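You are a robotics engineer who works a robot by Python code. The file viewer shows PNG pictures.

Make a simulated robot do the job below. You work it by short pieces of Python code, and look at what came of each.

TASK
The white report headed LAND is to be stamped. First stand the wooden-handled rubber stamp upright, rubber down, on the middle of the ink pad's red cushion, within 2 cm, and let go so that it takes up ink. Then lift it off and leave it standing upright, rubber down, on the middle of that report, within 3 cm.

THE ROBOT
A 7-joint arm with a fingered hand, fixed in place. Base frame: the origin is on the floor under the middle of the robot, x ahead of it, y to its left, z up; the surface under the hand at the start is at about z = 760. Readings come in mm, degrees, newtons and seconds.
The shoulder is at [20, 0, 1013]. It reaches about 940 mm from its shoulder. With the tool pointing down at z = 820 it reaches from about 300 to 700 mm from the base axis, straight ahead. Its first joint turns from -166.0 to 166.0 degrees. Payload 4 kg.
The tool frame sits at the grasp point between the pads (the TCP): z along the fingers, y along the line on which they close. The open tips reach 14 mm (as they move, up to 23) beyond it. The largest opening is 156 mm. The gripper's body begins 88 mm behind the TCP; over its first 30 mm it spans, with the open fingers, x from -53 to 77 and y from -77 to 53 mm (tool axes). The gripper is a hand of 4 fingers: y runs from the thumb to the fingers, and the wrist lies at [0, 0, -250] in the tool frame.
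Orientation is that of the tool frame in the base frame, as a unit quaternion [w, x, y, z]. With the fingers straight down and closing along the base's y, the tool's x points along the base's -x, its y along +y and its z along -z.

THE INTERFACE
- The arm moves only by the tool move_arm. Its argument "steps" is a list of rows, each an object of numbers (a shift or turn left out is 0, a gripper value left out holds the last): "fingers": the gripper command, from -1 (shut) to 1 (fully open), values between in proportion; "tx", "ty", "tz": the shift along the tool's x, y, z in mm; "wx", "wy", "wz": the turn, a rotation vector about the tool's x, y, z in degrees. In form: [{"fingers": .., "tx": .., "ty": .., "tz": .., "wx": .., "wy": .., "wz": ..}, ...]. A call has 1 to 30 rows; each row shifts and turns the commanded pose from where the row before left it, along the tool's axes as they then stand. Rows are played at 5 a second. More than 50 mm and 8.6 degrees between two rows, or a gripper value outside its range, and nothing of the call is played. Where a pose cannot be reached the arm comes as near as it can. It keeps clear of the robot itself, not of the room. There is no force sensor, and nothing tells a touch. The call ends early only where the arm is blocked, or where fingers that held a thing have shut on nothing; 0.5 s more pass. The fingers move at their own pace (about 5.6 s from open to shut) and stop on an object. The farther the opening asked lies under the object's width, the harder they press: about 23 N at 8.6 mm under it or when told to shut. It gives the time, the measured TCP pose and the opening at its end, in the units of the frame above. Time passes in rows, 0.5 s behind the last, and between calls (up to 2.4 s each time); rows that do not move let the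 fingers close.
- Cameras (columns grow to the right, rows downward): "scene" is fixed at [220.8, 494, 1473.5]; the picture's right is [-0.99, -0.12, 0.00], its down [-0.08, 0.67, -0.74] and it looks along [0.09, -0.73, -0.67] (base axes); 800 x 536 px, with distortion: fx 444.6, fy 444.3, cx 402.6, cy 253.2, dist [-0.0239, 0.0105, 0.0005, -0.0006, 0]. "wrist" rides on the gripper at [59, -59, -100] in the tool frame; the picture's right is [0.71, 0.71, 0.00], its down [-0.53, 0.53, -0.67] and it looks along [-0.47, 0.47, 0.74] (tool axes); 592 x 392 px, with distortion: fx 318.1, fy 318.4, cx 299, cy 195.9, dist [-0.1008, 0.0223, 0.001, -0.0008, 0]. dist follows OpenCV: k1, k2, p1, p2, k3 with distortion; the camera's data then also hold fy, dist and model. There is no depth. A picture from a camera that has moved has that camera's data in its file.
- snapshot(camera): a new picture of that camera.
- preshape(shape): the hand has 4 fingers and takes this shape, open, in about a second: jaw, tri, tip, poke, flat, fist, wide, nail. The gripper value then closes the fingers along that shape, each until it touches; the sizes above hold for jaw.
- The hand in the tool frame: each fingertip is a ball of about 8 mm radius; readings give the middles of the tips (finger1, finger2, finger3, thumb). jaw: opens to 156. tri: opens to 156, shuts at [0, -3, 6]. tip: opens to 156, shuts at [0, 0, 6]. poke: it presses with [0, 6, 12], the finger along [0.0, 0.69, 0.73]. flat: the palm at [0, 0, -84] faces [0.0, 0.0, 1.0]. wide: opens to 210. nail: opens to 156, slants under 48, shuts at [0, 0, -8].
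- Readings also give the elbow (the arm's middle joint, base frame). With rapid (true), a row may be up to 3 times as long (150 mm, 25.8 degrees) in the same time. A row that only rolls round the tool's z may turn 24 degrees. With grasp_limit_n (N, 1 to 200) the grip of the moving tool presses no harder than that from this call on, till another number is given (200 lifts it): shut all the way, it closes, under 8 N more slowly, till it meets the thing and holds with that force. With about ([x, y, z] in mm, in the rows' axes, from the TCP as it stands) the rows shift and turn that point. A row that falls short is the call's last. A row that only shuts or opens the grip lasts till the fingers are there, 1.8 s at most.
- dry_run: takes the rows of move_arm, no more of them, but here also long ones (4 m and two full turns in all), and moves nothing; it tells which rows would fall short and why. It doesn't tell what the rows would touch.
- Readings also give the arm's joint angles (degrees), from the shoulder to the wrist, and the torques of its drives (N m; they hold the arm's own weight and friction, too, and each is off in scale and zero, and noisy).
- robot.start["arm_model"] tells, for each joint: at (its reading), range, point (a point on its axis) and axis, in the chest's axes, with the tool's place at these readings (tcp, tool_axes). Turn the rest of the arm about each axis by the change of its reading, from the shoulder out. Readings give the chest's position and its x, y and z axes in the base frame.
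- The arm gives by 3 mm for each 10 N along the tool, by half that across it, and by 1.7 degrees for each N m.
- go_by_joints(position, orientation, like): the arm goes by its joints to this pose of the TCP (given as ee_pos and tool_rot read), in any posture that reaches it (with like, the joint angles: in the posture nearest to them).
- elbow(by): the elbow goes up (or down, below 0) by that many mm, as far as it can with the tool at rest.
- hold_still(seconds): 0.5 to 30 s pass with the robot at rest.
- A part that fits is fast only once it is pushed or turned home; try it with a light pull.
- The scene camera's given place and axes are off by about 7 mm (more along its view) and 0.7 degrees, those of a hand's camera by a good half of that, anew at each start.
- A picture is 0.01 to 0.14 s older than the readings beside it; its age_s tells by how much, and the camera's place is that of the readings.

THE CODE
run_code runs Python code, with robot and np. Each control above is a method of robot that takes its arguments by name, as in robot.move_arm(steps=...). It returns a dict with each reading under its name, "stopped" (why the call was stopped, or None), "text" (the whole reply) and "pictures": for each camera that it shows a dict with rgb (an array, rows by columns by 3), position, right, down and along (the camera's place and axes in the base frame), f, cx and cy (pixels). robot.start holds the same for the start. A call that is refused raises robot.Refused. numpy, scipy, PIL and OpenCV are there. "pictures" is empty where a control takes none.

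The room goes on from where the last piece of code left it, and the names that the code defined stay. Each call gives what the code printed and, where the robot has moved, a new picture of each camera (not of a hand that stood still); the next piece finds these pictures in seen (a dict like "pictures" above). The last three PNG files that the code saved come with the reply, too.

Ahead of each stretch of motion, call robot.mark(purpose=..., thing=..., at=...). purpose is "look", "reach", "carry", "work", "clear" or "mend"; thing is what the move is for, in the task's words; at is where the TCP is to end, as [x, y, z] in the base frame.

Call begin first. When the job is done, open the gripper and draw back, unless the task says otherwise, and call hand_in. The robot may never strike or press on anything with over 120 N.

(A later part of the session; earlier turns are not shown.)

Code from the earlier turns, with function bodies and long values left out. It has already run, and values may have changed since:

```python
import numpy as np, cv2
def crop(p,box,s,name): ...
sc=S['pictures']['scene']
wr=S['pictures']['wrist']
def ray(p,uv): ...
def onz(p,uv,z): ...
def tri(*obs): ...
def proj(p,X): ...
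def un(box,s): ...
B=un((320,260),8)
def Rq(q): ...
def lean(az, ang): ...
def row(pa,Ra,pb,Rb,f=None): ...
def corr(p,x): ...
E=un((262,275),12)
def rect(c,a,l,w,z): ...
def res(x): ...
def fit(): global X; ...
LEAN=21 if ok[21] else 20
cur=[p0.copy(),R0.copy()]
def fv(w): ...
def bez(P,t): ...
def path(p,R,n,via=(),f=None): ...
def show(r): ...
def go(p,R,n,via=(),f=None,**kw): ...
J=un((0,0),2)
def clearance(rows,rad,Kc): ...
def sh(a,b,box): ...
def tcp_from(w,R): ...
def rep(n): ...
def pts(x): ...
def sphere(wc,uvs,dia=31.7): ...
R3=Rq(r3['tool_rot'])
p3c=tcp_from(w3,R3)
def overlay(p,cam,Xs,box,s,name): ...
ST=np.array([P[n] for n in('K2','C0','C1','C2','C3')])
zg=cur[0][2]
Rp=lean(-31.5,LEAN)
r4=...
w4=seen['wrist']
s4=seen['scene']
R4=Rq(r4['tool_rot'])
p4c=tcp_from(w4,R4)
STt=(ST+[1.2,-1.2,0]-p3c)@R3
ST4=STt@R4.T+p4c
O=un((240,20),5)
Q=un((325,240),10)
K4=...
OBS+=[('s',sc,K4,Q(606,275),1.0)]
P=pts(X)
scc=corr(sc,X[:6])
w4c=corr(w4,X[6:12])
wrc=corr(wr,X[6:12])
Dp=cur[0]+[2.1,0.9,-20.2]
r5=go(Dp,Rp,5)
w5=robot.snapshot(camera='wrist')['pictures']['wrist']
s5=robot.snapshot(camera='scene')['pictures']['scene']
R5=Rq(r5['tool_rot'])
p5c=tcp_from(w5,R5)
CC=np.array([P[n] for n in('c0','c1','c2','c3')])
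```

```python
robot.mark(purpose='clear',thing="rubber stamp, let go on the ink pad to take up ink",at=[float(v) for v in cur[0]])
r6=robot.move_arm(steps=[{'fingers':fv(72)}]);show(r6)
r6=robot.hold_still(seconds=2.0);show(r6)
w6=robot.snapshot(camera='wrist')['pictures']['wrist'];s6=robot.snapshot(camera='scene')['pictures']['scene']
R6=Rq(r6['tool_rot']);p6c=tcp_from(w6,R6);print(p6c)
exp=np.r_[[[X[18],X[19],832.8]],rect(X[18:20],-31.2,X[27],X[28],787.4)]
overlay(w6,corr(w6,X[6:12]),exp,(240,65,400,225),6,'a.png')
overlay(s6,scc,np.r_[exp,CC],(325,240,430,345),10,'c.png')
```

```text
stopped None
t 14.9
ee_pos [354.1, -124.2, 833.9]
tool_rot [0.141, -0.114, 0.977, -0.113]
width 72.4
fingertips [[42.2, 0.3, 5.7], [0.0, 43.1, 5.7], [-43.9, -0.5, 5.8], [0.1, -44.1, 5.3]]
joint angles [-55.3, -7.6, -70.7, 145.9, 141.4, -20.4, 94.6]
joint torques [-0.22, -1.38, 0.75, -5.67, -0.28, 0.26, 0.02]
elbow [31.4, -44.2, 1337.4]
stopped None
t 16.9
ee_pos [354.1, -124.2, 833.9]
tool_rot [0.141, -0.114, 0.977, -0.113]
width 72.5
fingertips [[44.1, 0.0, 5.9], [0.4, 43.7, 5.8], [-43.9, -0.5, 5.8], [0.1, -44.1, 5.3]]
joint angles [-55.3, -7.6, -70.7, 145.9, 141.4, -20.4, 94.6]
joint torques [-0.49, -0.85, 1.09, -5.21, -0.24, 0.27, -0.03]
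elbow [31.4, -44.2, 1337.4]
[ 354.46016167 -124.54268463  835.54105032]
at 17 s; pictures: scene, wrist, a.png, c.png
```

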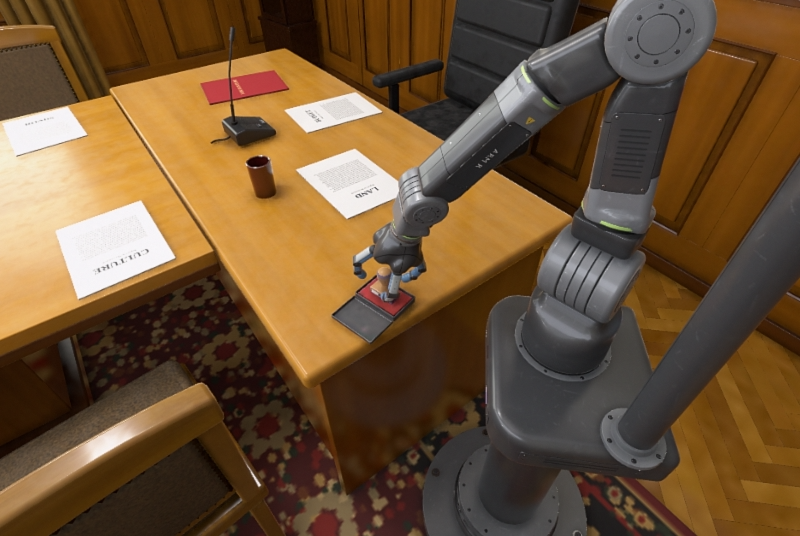

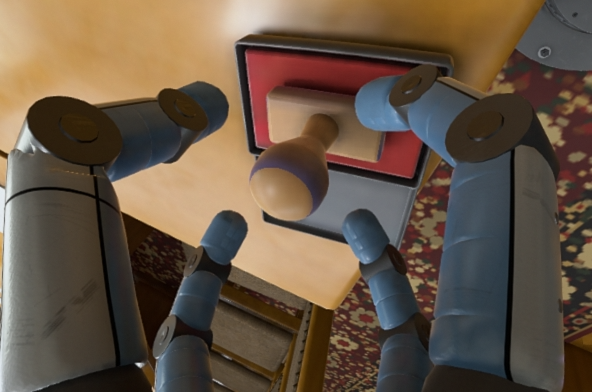

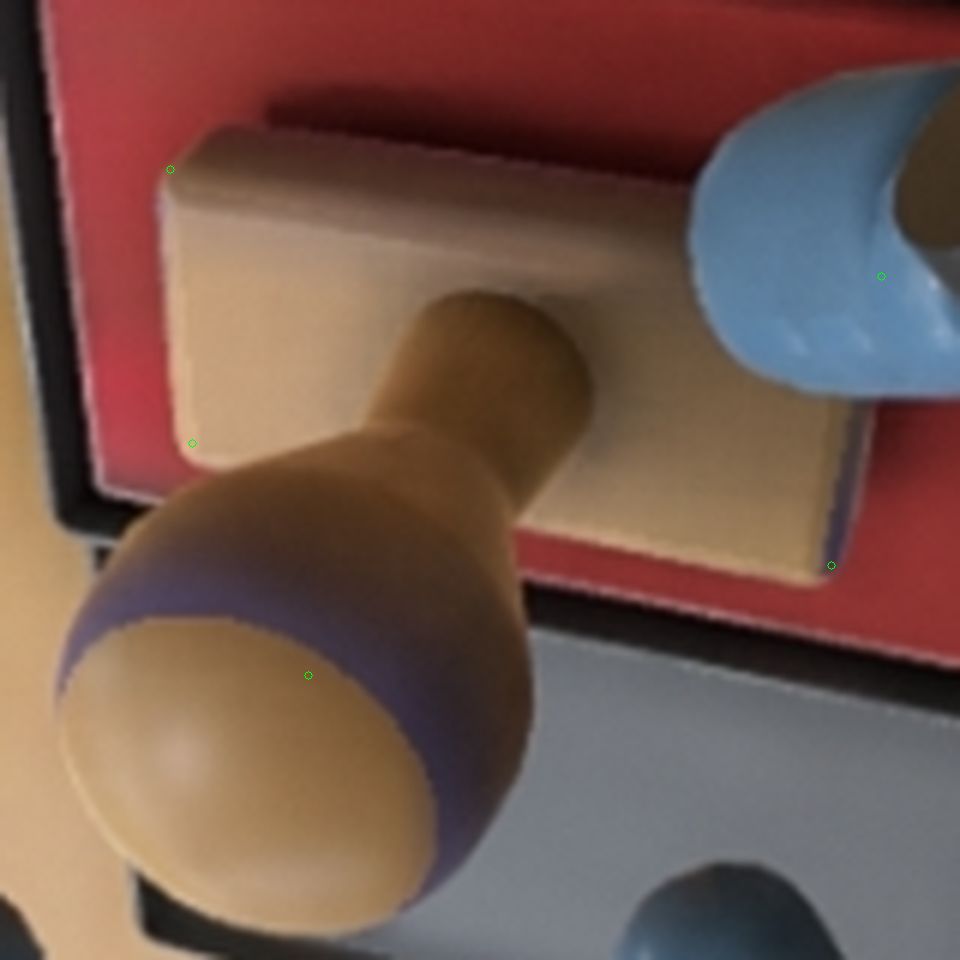

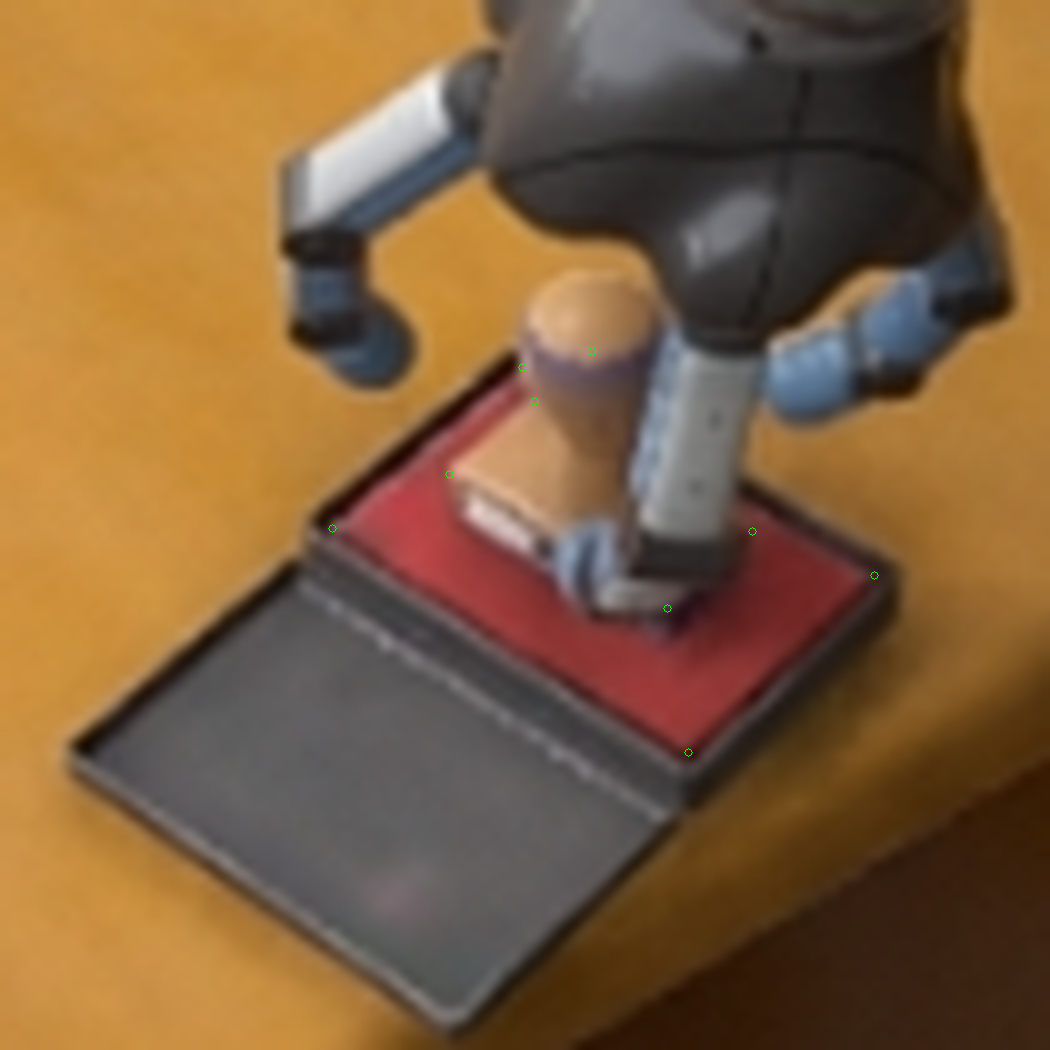

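```python
U=un((240,65),6)
K6=sphere(corr(w6,X[6:12]),[U(*q) for q in [(57,710),(90,820),(190,910),(300,937),(410,910),(505,805),(535,690),(140,525),(240,470)]]);print(K6,R6.T@(K6-p6c))
dlt=K6-R6[:,2]*4.3-p6c;print(dlt);assert np.linalg.norm(dlt)<6
Gp=cur[0]+dlt
robot.mark(purpose='reach',thing='inked rubber stamp',at=[float(v) for v in Gp])
r7=robot.move_arm(steps=path(Gp,cur[1],2,f=-1)+[{'fingers':-1}]*7,grasp_limit_n=12);cur[0]=Gp.copy();show(r7);print(cur[0])
w7=robot.snapshot(camera='wrist')['pictures']['wrist'];R7=Rq(r7['tool_rot']);p7c=tcp_from(w7,R7);print(p7c)
overlay(w7,corr(w7,X[6:12]),STt@R7.T+p7c,(240,65,400,225),6,'a.png')
```

```text
[ 355.44193684 -125.88088659  836.45511109] [-0.80480151 -1.68780597 -0.30623457]
[-0.31349356 -0.5271317   4.93331991]
stopped None
t 19.2
ee_pos [354.0, -124.7, 840.2]
tool_rot [0.141, -0.114, 0.977, -0.113]
width 27.2
fingertips [[21.1, -0.9, 7.0], [1.0, 21.0, 6.9], [-21.9, -0.1, 5.8], [-0.2, -23.5, 5.7]]
joint angles [-53.4, -9.4, -68.4, 145.7, 139.7, -22.2, 96.0]
joint torques [-0.76, -0.4, 0.79, -5.58, -0.25, 0.38, -0.04]
elbow [25.8, -51.5, 1338.7]
[ 354.28650644 -126.0271317   840.53687247]
[ 355.06016167 -124.74268463  839.54105032]
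at 19 s; pictures: scene, wrist, a.png
```

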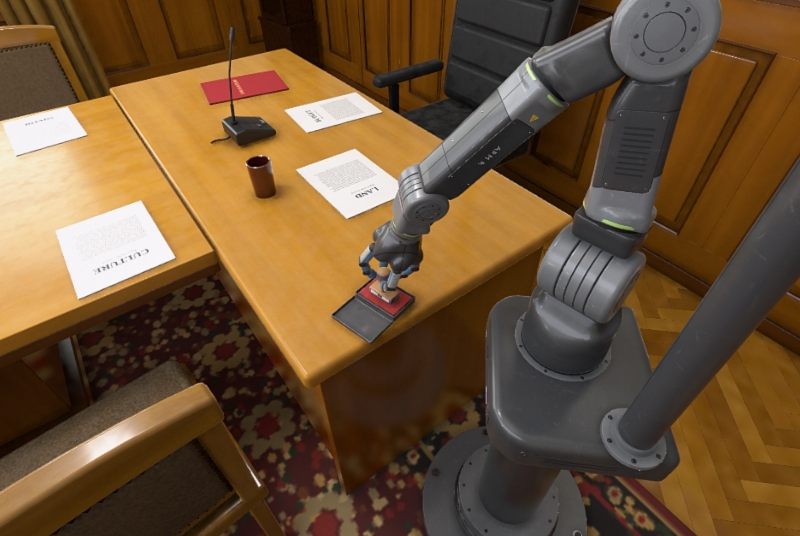

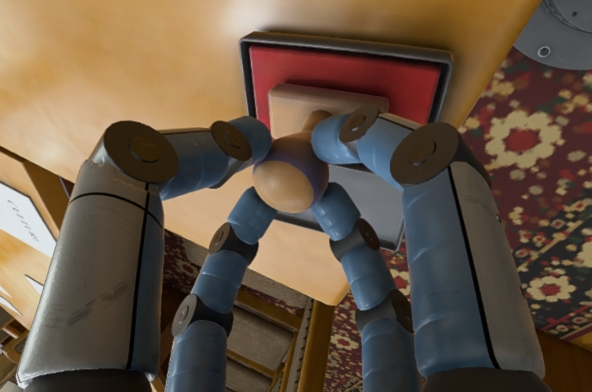

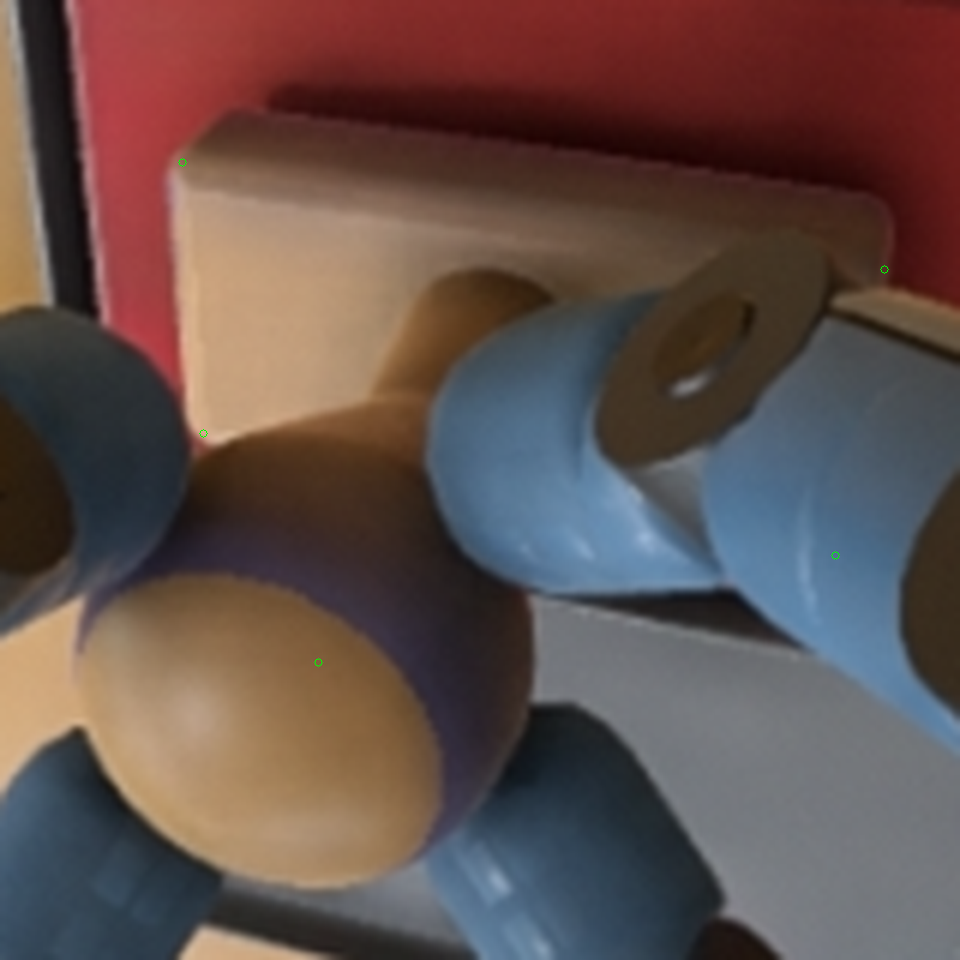

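```python
Rr=lean(-46,LEAN);Hr=np.array([527.5,-563.2,zg+2.5+18])
via=[cur[0]+[0,0,65],cur[0]+[10,-20,75],Hr+[-25,50,55],Hr+[0,0,35]]
rows=path(Hr,Rr,19,via);print(max(np.linalg.norm([r['tx'],r['ty'],r['tz']]) for r in rows))
t=robot.dry_run(steps=rows+[row(Hr,Rr,Hr-[0,0,20],Rr)])['text'];print(t)
if 'every row' in t:
    robot.mark(purpose='carry',thing='inked rubber stamp to the white report headed LAND',at=[float(v) for v in Hr])
    r8=go(Hr,Rr,19,via)
    w8=robot.snapshot(camera='wrist')['pictures']['wrist'];s8=robot.snapshot(camera='scene')['pictures']['scene']
    R8=Rq(r8['tool_rot']);p8c=tcp_from(w8,R8);print(p8c,STt@R8.T+p8c)
    PP=np.array([P[n] for n in('p0','p1','p2','p3')]);PP=np.r_[PP,[PP.mean(0)]]
    overlay(w8,corr(w8,X[6:12]),STt@R8.T+p8c,(240,65,400,225),6,'a.png')
    overlay(w8,corr(w8,X[6:12]),PP,(0,0,592,392),2,'b.png')
    overlay(s8,scc,PP,(280,110,440,230),7,'c.png')
```

```text
37.373662651658854
every row is in reach
fingertips at the last pose, as now bent (base frame): [[509.0, -565.0, 814.0], [531.0, -543.0, 814.0], [551.0, -563.0, 825.0], [528.0, -585.0, 826.0]]
stopped None
t 23.7
ee_pos [527.9, -562.5, 846.4]
tool_rot [0.128, 0.011, 0.983, -0.132]
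width 26.4
fingertips [[20.3, -0.8, 5.6], [-0.9, 19.7, 4.9], [-21.3, -0.6, 5.8], [0.0, -20.9, 6.3]]
joint angles [-113.3, -71.2, -123.6, 42.3, 121.8, -62.9, 60.5]
joint torques [-0.16, 21.94, 5.13, -4.81, -0.38, 0.53, 0.03]
elbow [174.4, -274.8, 1098.5]
cmd [ 527.5 -563.2  845.3]
[ 528.28404148 -563.07242801  845.83430092] [[ 530.18380851 -564.430327    841.22052415]
 [ 541.55062053 -595.81225412  796.01694015]
 [ 499.40863899 -552.42931927  795.76440766]
 [ 519.01490512 -533.38404461  795.73670594]
 [ 561.15688666 -576.76697947  795.98923843]]
at 24 s; pictures: scene, wrist, a.png, b.png, c.png
```

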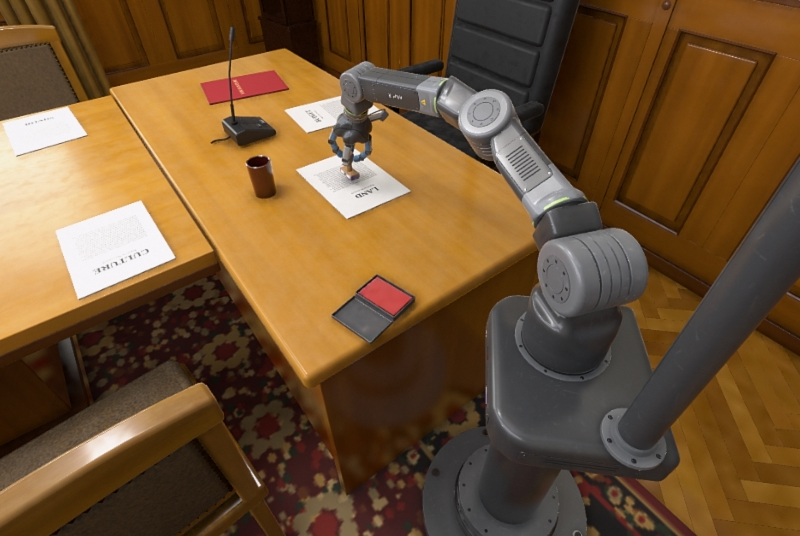

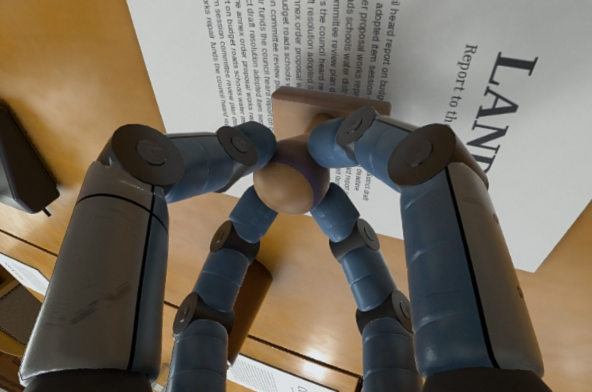

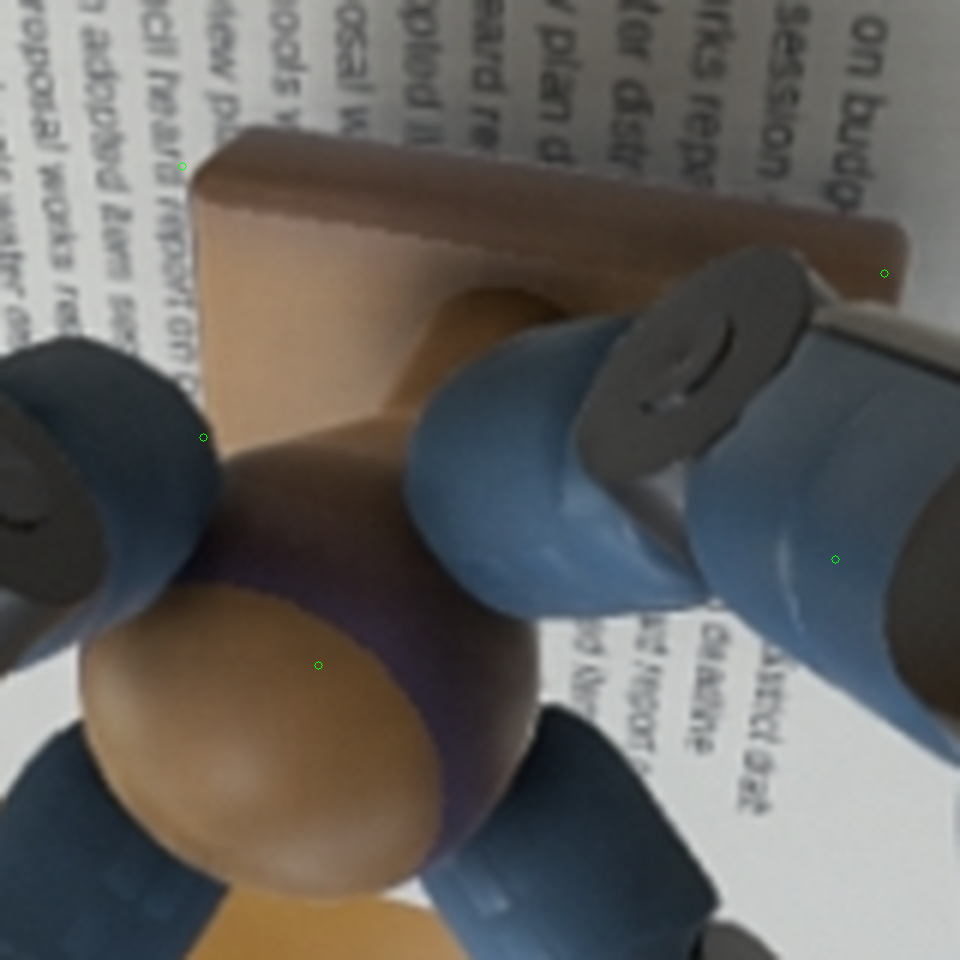

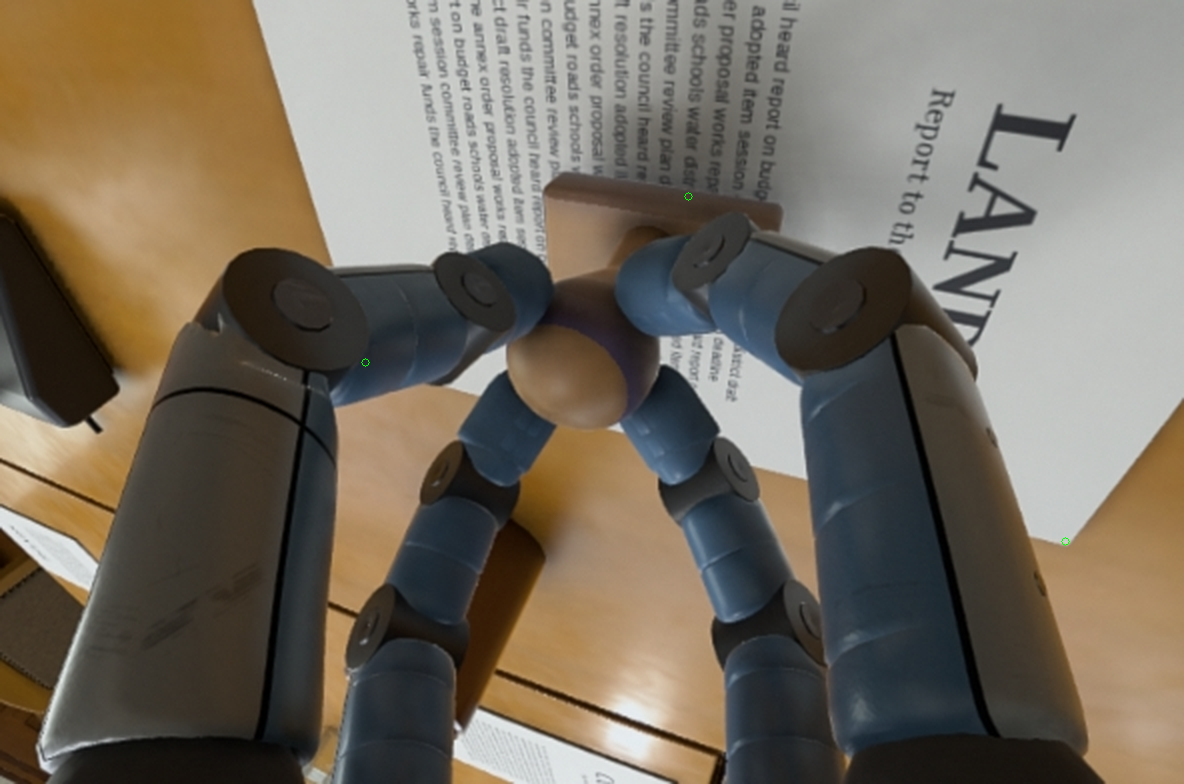

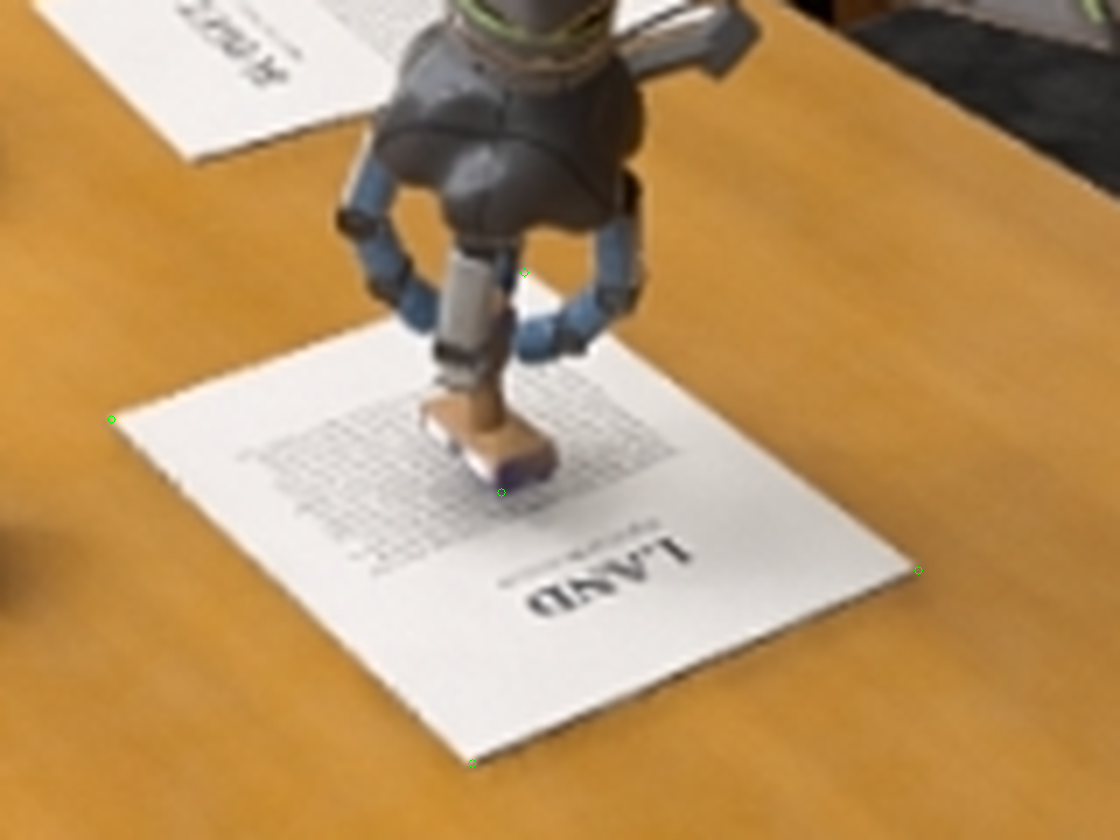

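```python
Dr=cur[0]+[-0.5,0,-19.5]
robot.mark(purpose='carry',thing='inked rubber stamp onto the middle of the report headed LAND',at=[float(v) for v in Dr])
r9=go(Dr,Rr,5)
w9=robot.snapshot(camera='wrist')['pictures']['wrist'];s9=robot.snapshot(camera='scene')['pictures']['scene']
R9=Rq(r9['tool_rot']);p9c=tcp_from(w9,R9);print(p9c)
overlay(w9,corr(w9,X[6:12]),STt@R9.T+p9c,(240,65,400,225),6,'a.png')
overlay(s9,scc,PP,(280,110,440,230),7,'c.png')
```

```text
stopped None
t 24.9
ee_pos [528.2, -560.4, 830.5]
tool_rot [0.13, 0.01, 0.983, -0.133]
width 26.6
fingertips [[20.3, -0.8, 5.6], [-0.9, 19.7, 4.9], [-21.3, -0.6, 5.8], [0.0, -20.9, 6.3]]
joint angles [-112.7, -72.0, -123.7, 44.2, 120.7, -60.9, 61.8]
joint torques [0.26, 17.87, 4.09, -4.09, -0.34, 0.24, 0.03]
elbow [167.8, -280.7, 1094.1]
cmd [ 527.  -563.2  825.8]
[ 528.95421578 -561.19343822  830.87362699]
at 25 s; pictures: scene, wrist, a.png, c.png
```

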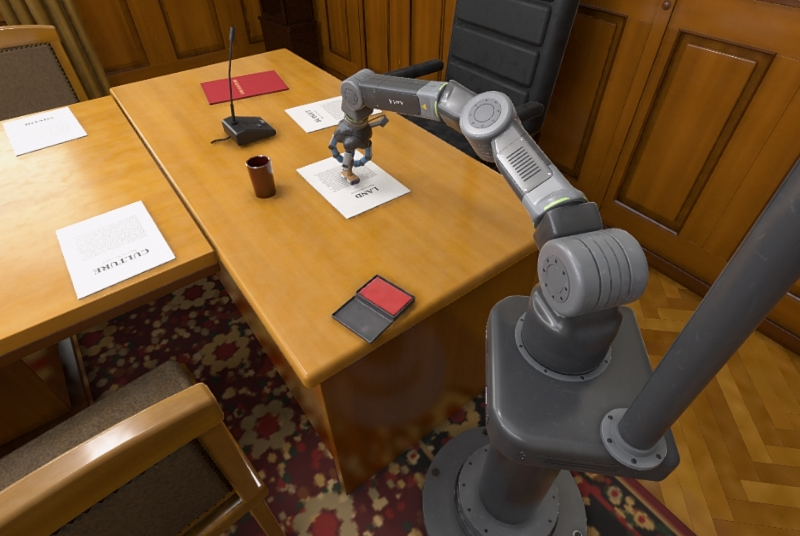

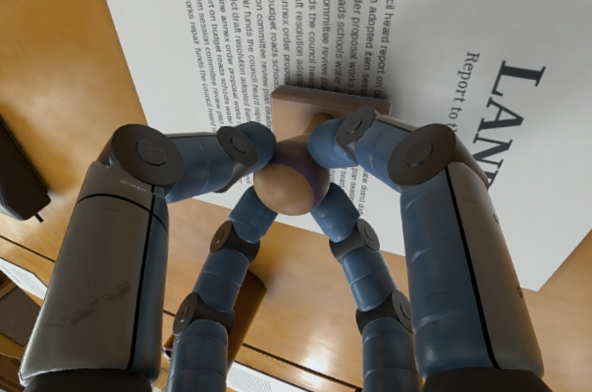

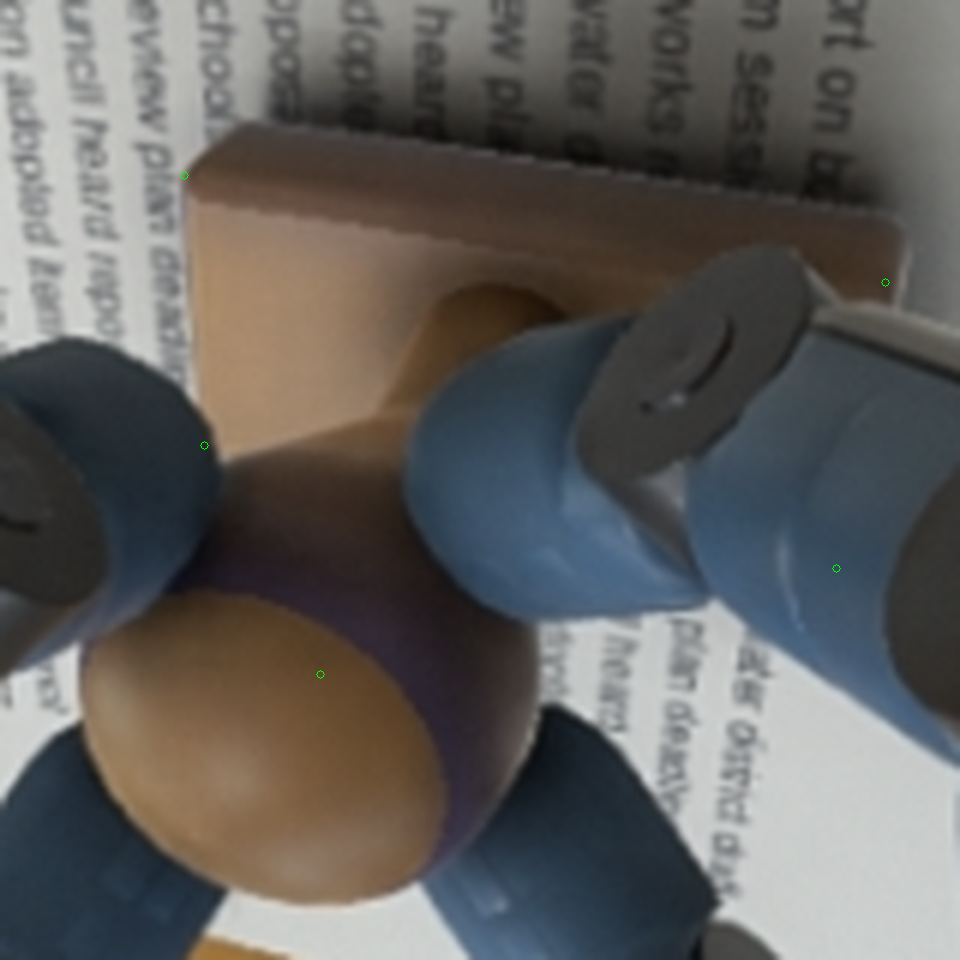

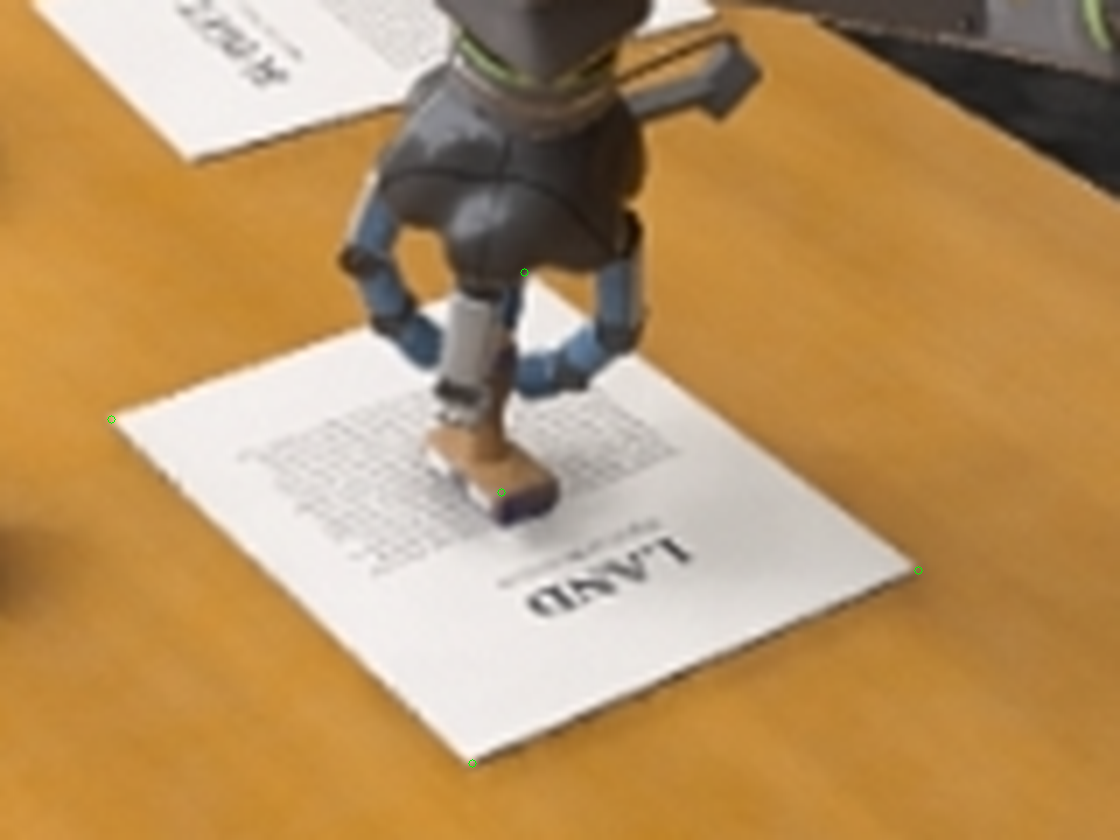

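```python
Up=cur[0]-Rr[:,2]*150+[-15,15,0]
robot.mark(purpose='clear',thing='rubber stamp, left standing on the report headed LAND',at=[float(v) for v in Up])
rows=[{'fingers':fv(76)}]+path(Up,Rr,8,via=[cur[0]-Rr[:,2]*90])
t=robot.dry_run(steps=rows)['text'];print(t)
if 'every row' in t:
    r10=robot.move_arm(steps=rows);cur[0]=Up;show(r10)
    w10=robot.snapshot(camera='wrist')['pictures']['wrist'];s10=robot.snapshot(camera='scene')['pictures']['scene']
    exp=np.r_[[[X[12],X[13],824.5]],rect(X[12:14],-46,X[27],X[28],779)]
    overlay(s10,scc,np.r_[PP[:4],exp],(280,130,440,230),7,'c.png')
    overlay(s10,scc,exp,(328,148,373,195),20,'b.png')
    overlay(w10,corr(w10,X[6:12]),np.r_[PP[:4],exp],(0,0,592,392),2,'a.png')
```

```text
every row is in reach
fingertips at the last pose, as now bent (base frame): [[457.0, -510.0, 955.0], [477.0, -490.0, 956.0], [497.0, -509.0, 966.0], [475.0, -529.0, 966.0]]
stopped None
t 28.6
ee_pos [474.3, -507.1, 964.5]
tool_rot [0.129, 0.01, 0.983, -0.132]
width 75.6
fingertips [[45.5, -0.4, 5.9], [-0.1, 46.0, 7.7], [-45.5, -0.3, 6.7], [-0.3, -45.7, 7.6]]
joint angles [-99.1, -51.4, -117.6, 66.6, 128.0, -65.2, 67.2]
joint torques [0.11, 18.32, 6.24, -5.41, -0.19, 0.29, -0.02]
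elbow [94.6, -254.6, 1203.5]
at 29 s; pictures: scene, wrist, c.png, b.png, a.png
```

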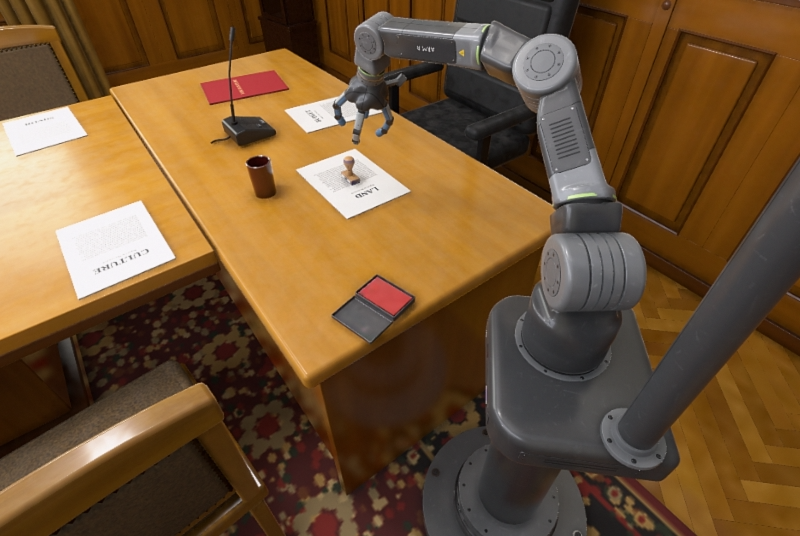

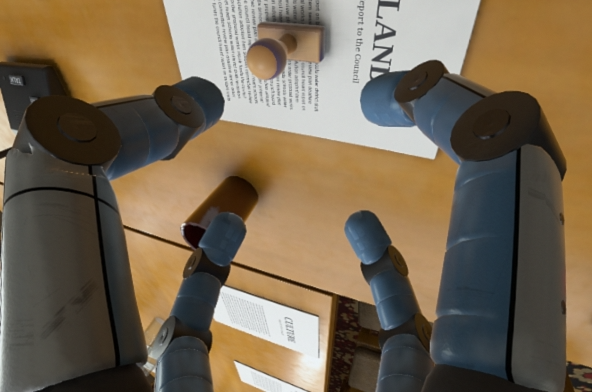

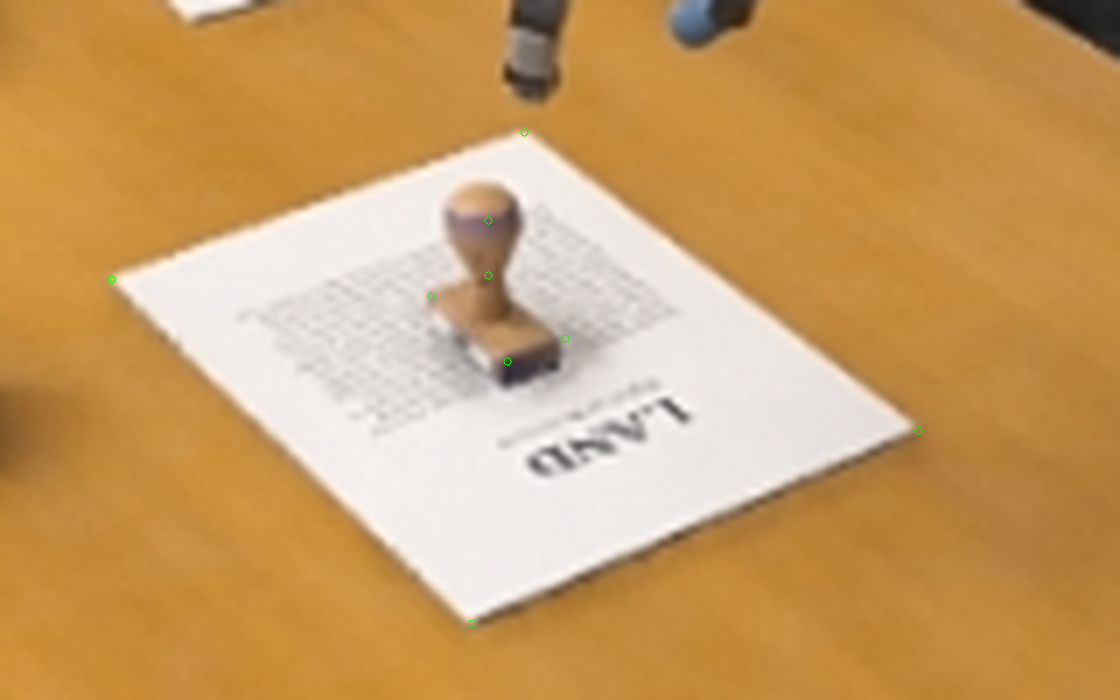

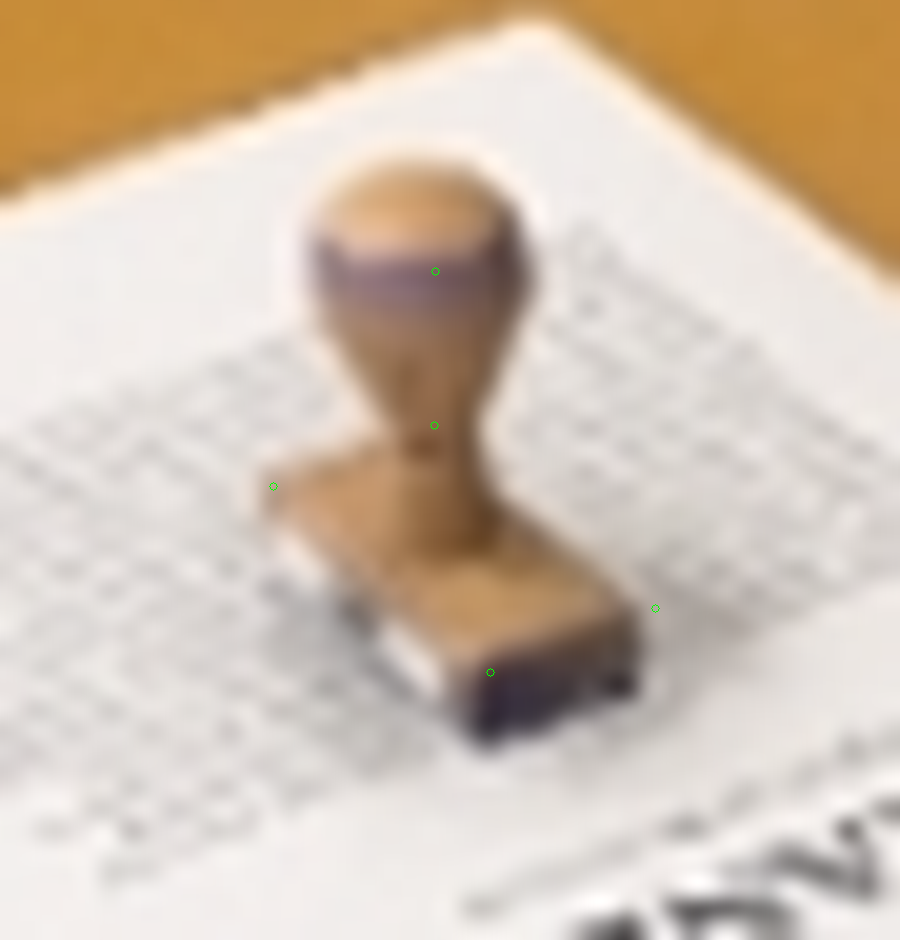

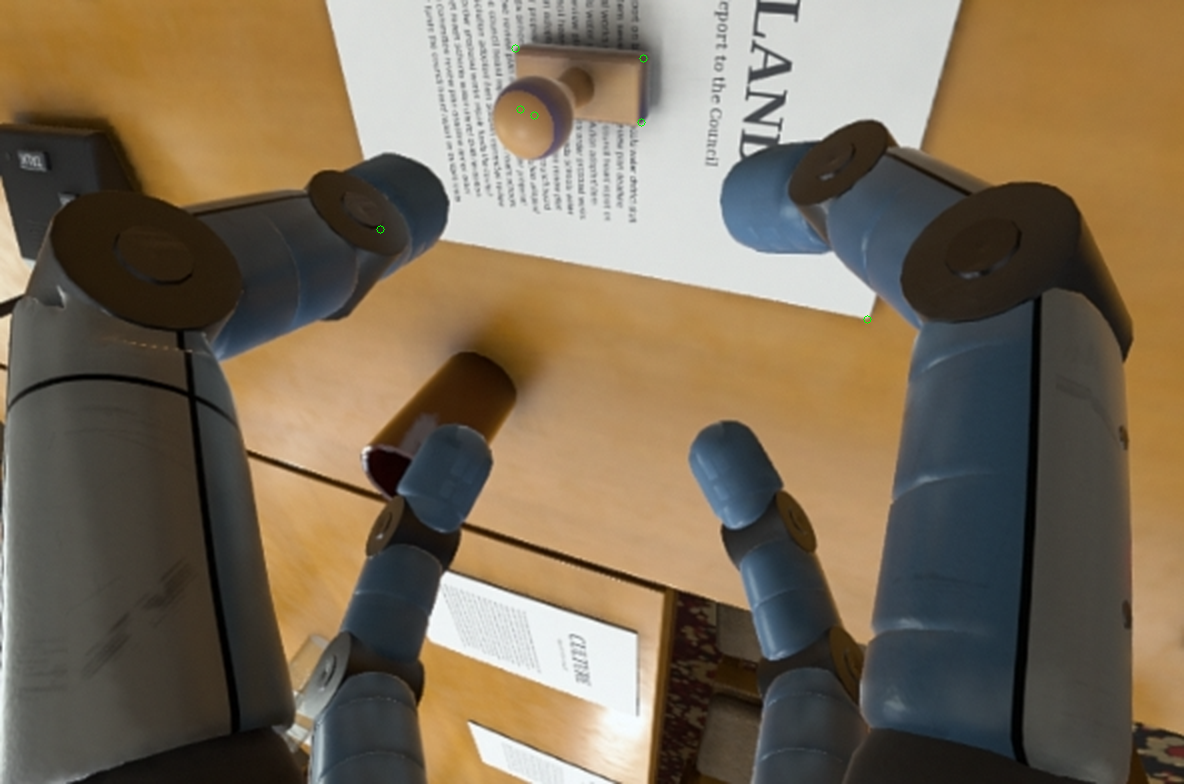

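```python
robot.hold_still(seconds=1.0)
w11=robot.snapshot(camera='wrist')['pictures']['wrist'];s11=robot.snapshot(camera='scene')['pictures']['scene']
print('drift px',sh(s10,s11,(335,150,370,190)))
k,e=tri((scc,un((328,148),20)(420,263)),(corr(w10,X[6:12]),J(533,118)));print(k,e,'offset from middle',np.linalg.norm(k[:2]-X[12:14]))
for n,b in dict(pad=(325,268,420,348),cup=(240,150,282,202),mic=(208,105,282,150),folder=(195,65,295,108),culture=(50,195,180,302)).items(): print(n,sh(sc,s11,b).round(2))
```

```text
drift px [0.00110198 0.00907315]
[ 530.2 -563.8  825.5] [0.7, 0.7] offset from middle 1.5183785669835572
pad [ 0.02 -0.  ]
cup [0.02 0.01]
mic [0.   0.01]
folder [-0.01  0.  ]
culture [-0.01  0.  ]
at 30 s; pictures: scene, wrist
```

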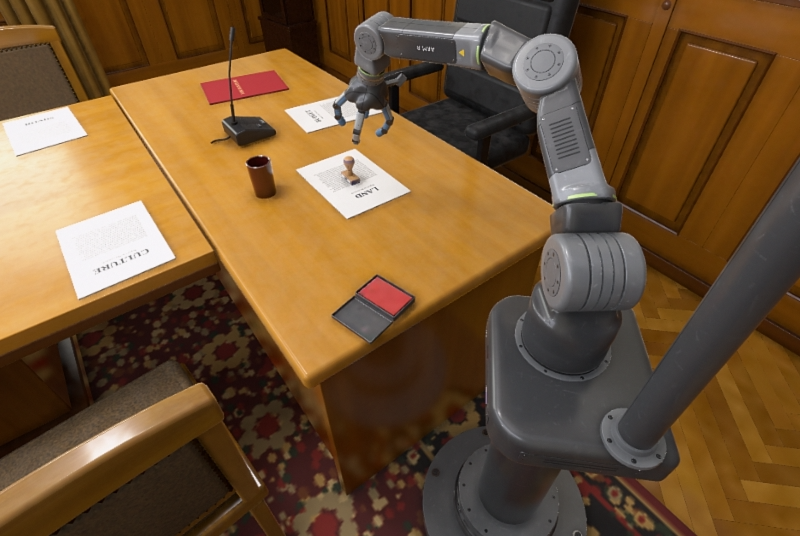

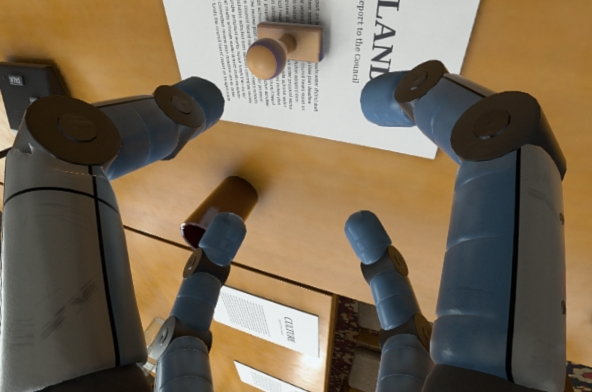

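Request:
hand_in()

```text
Handed in.
```

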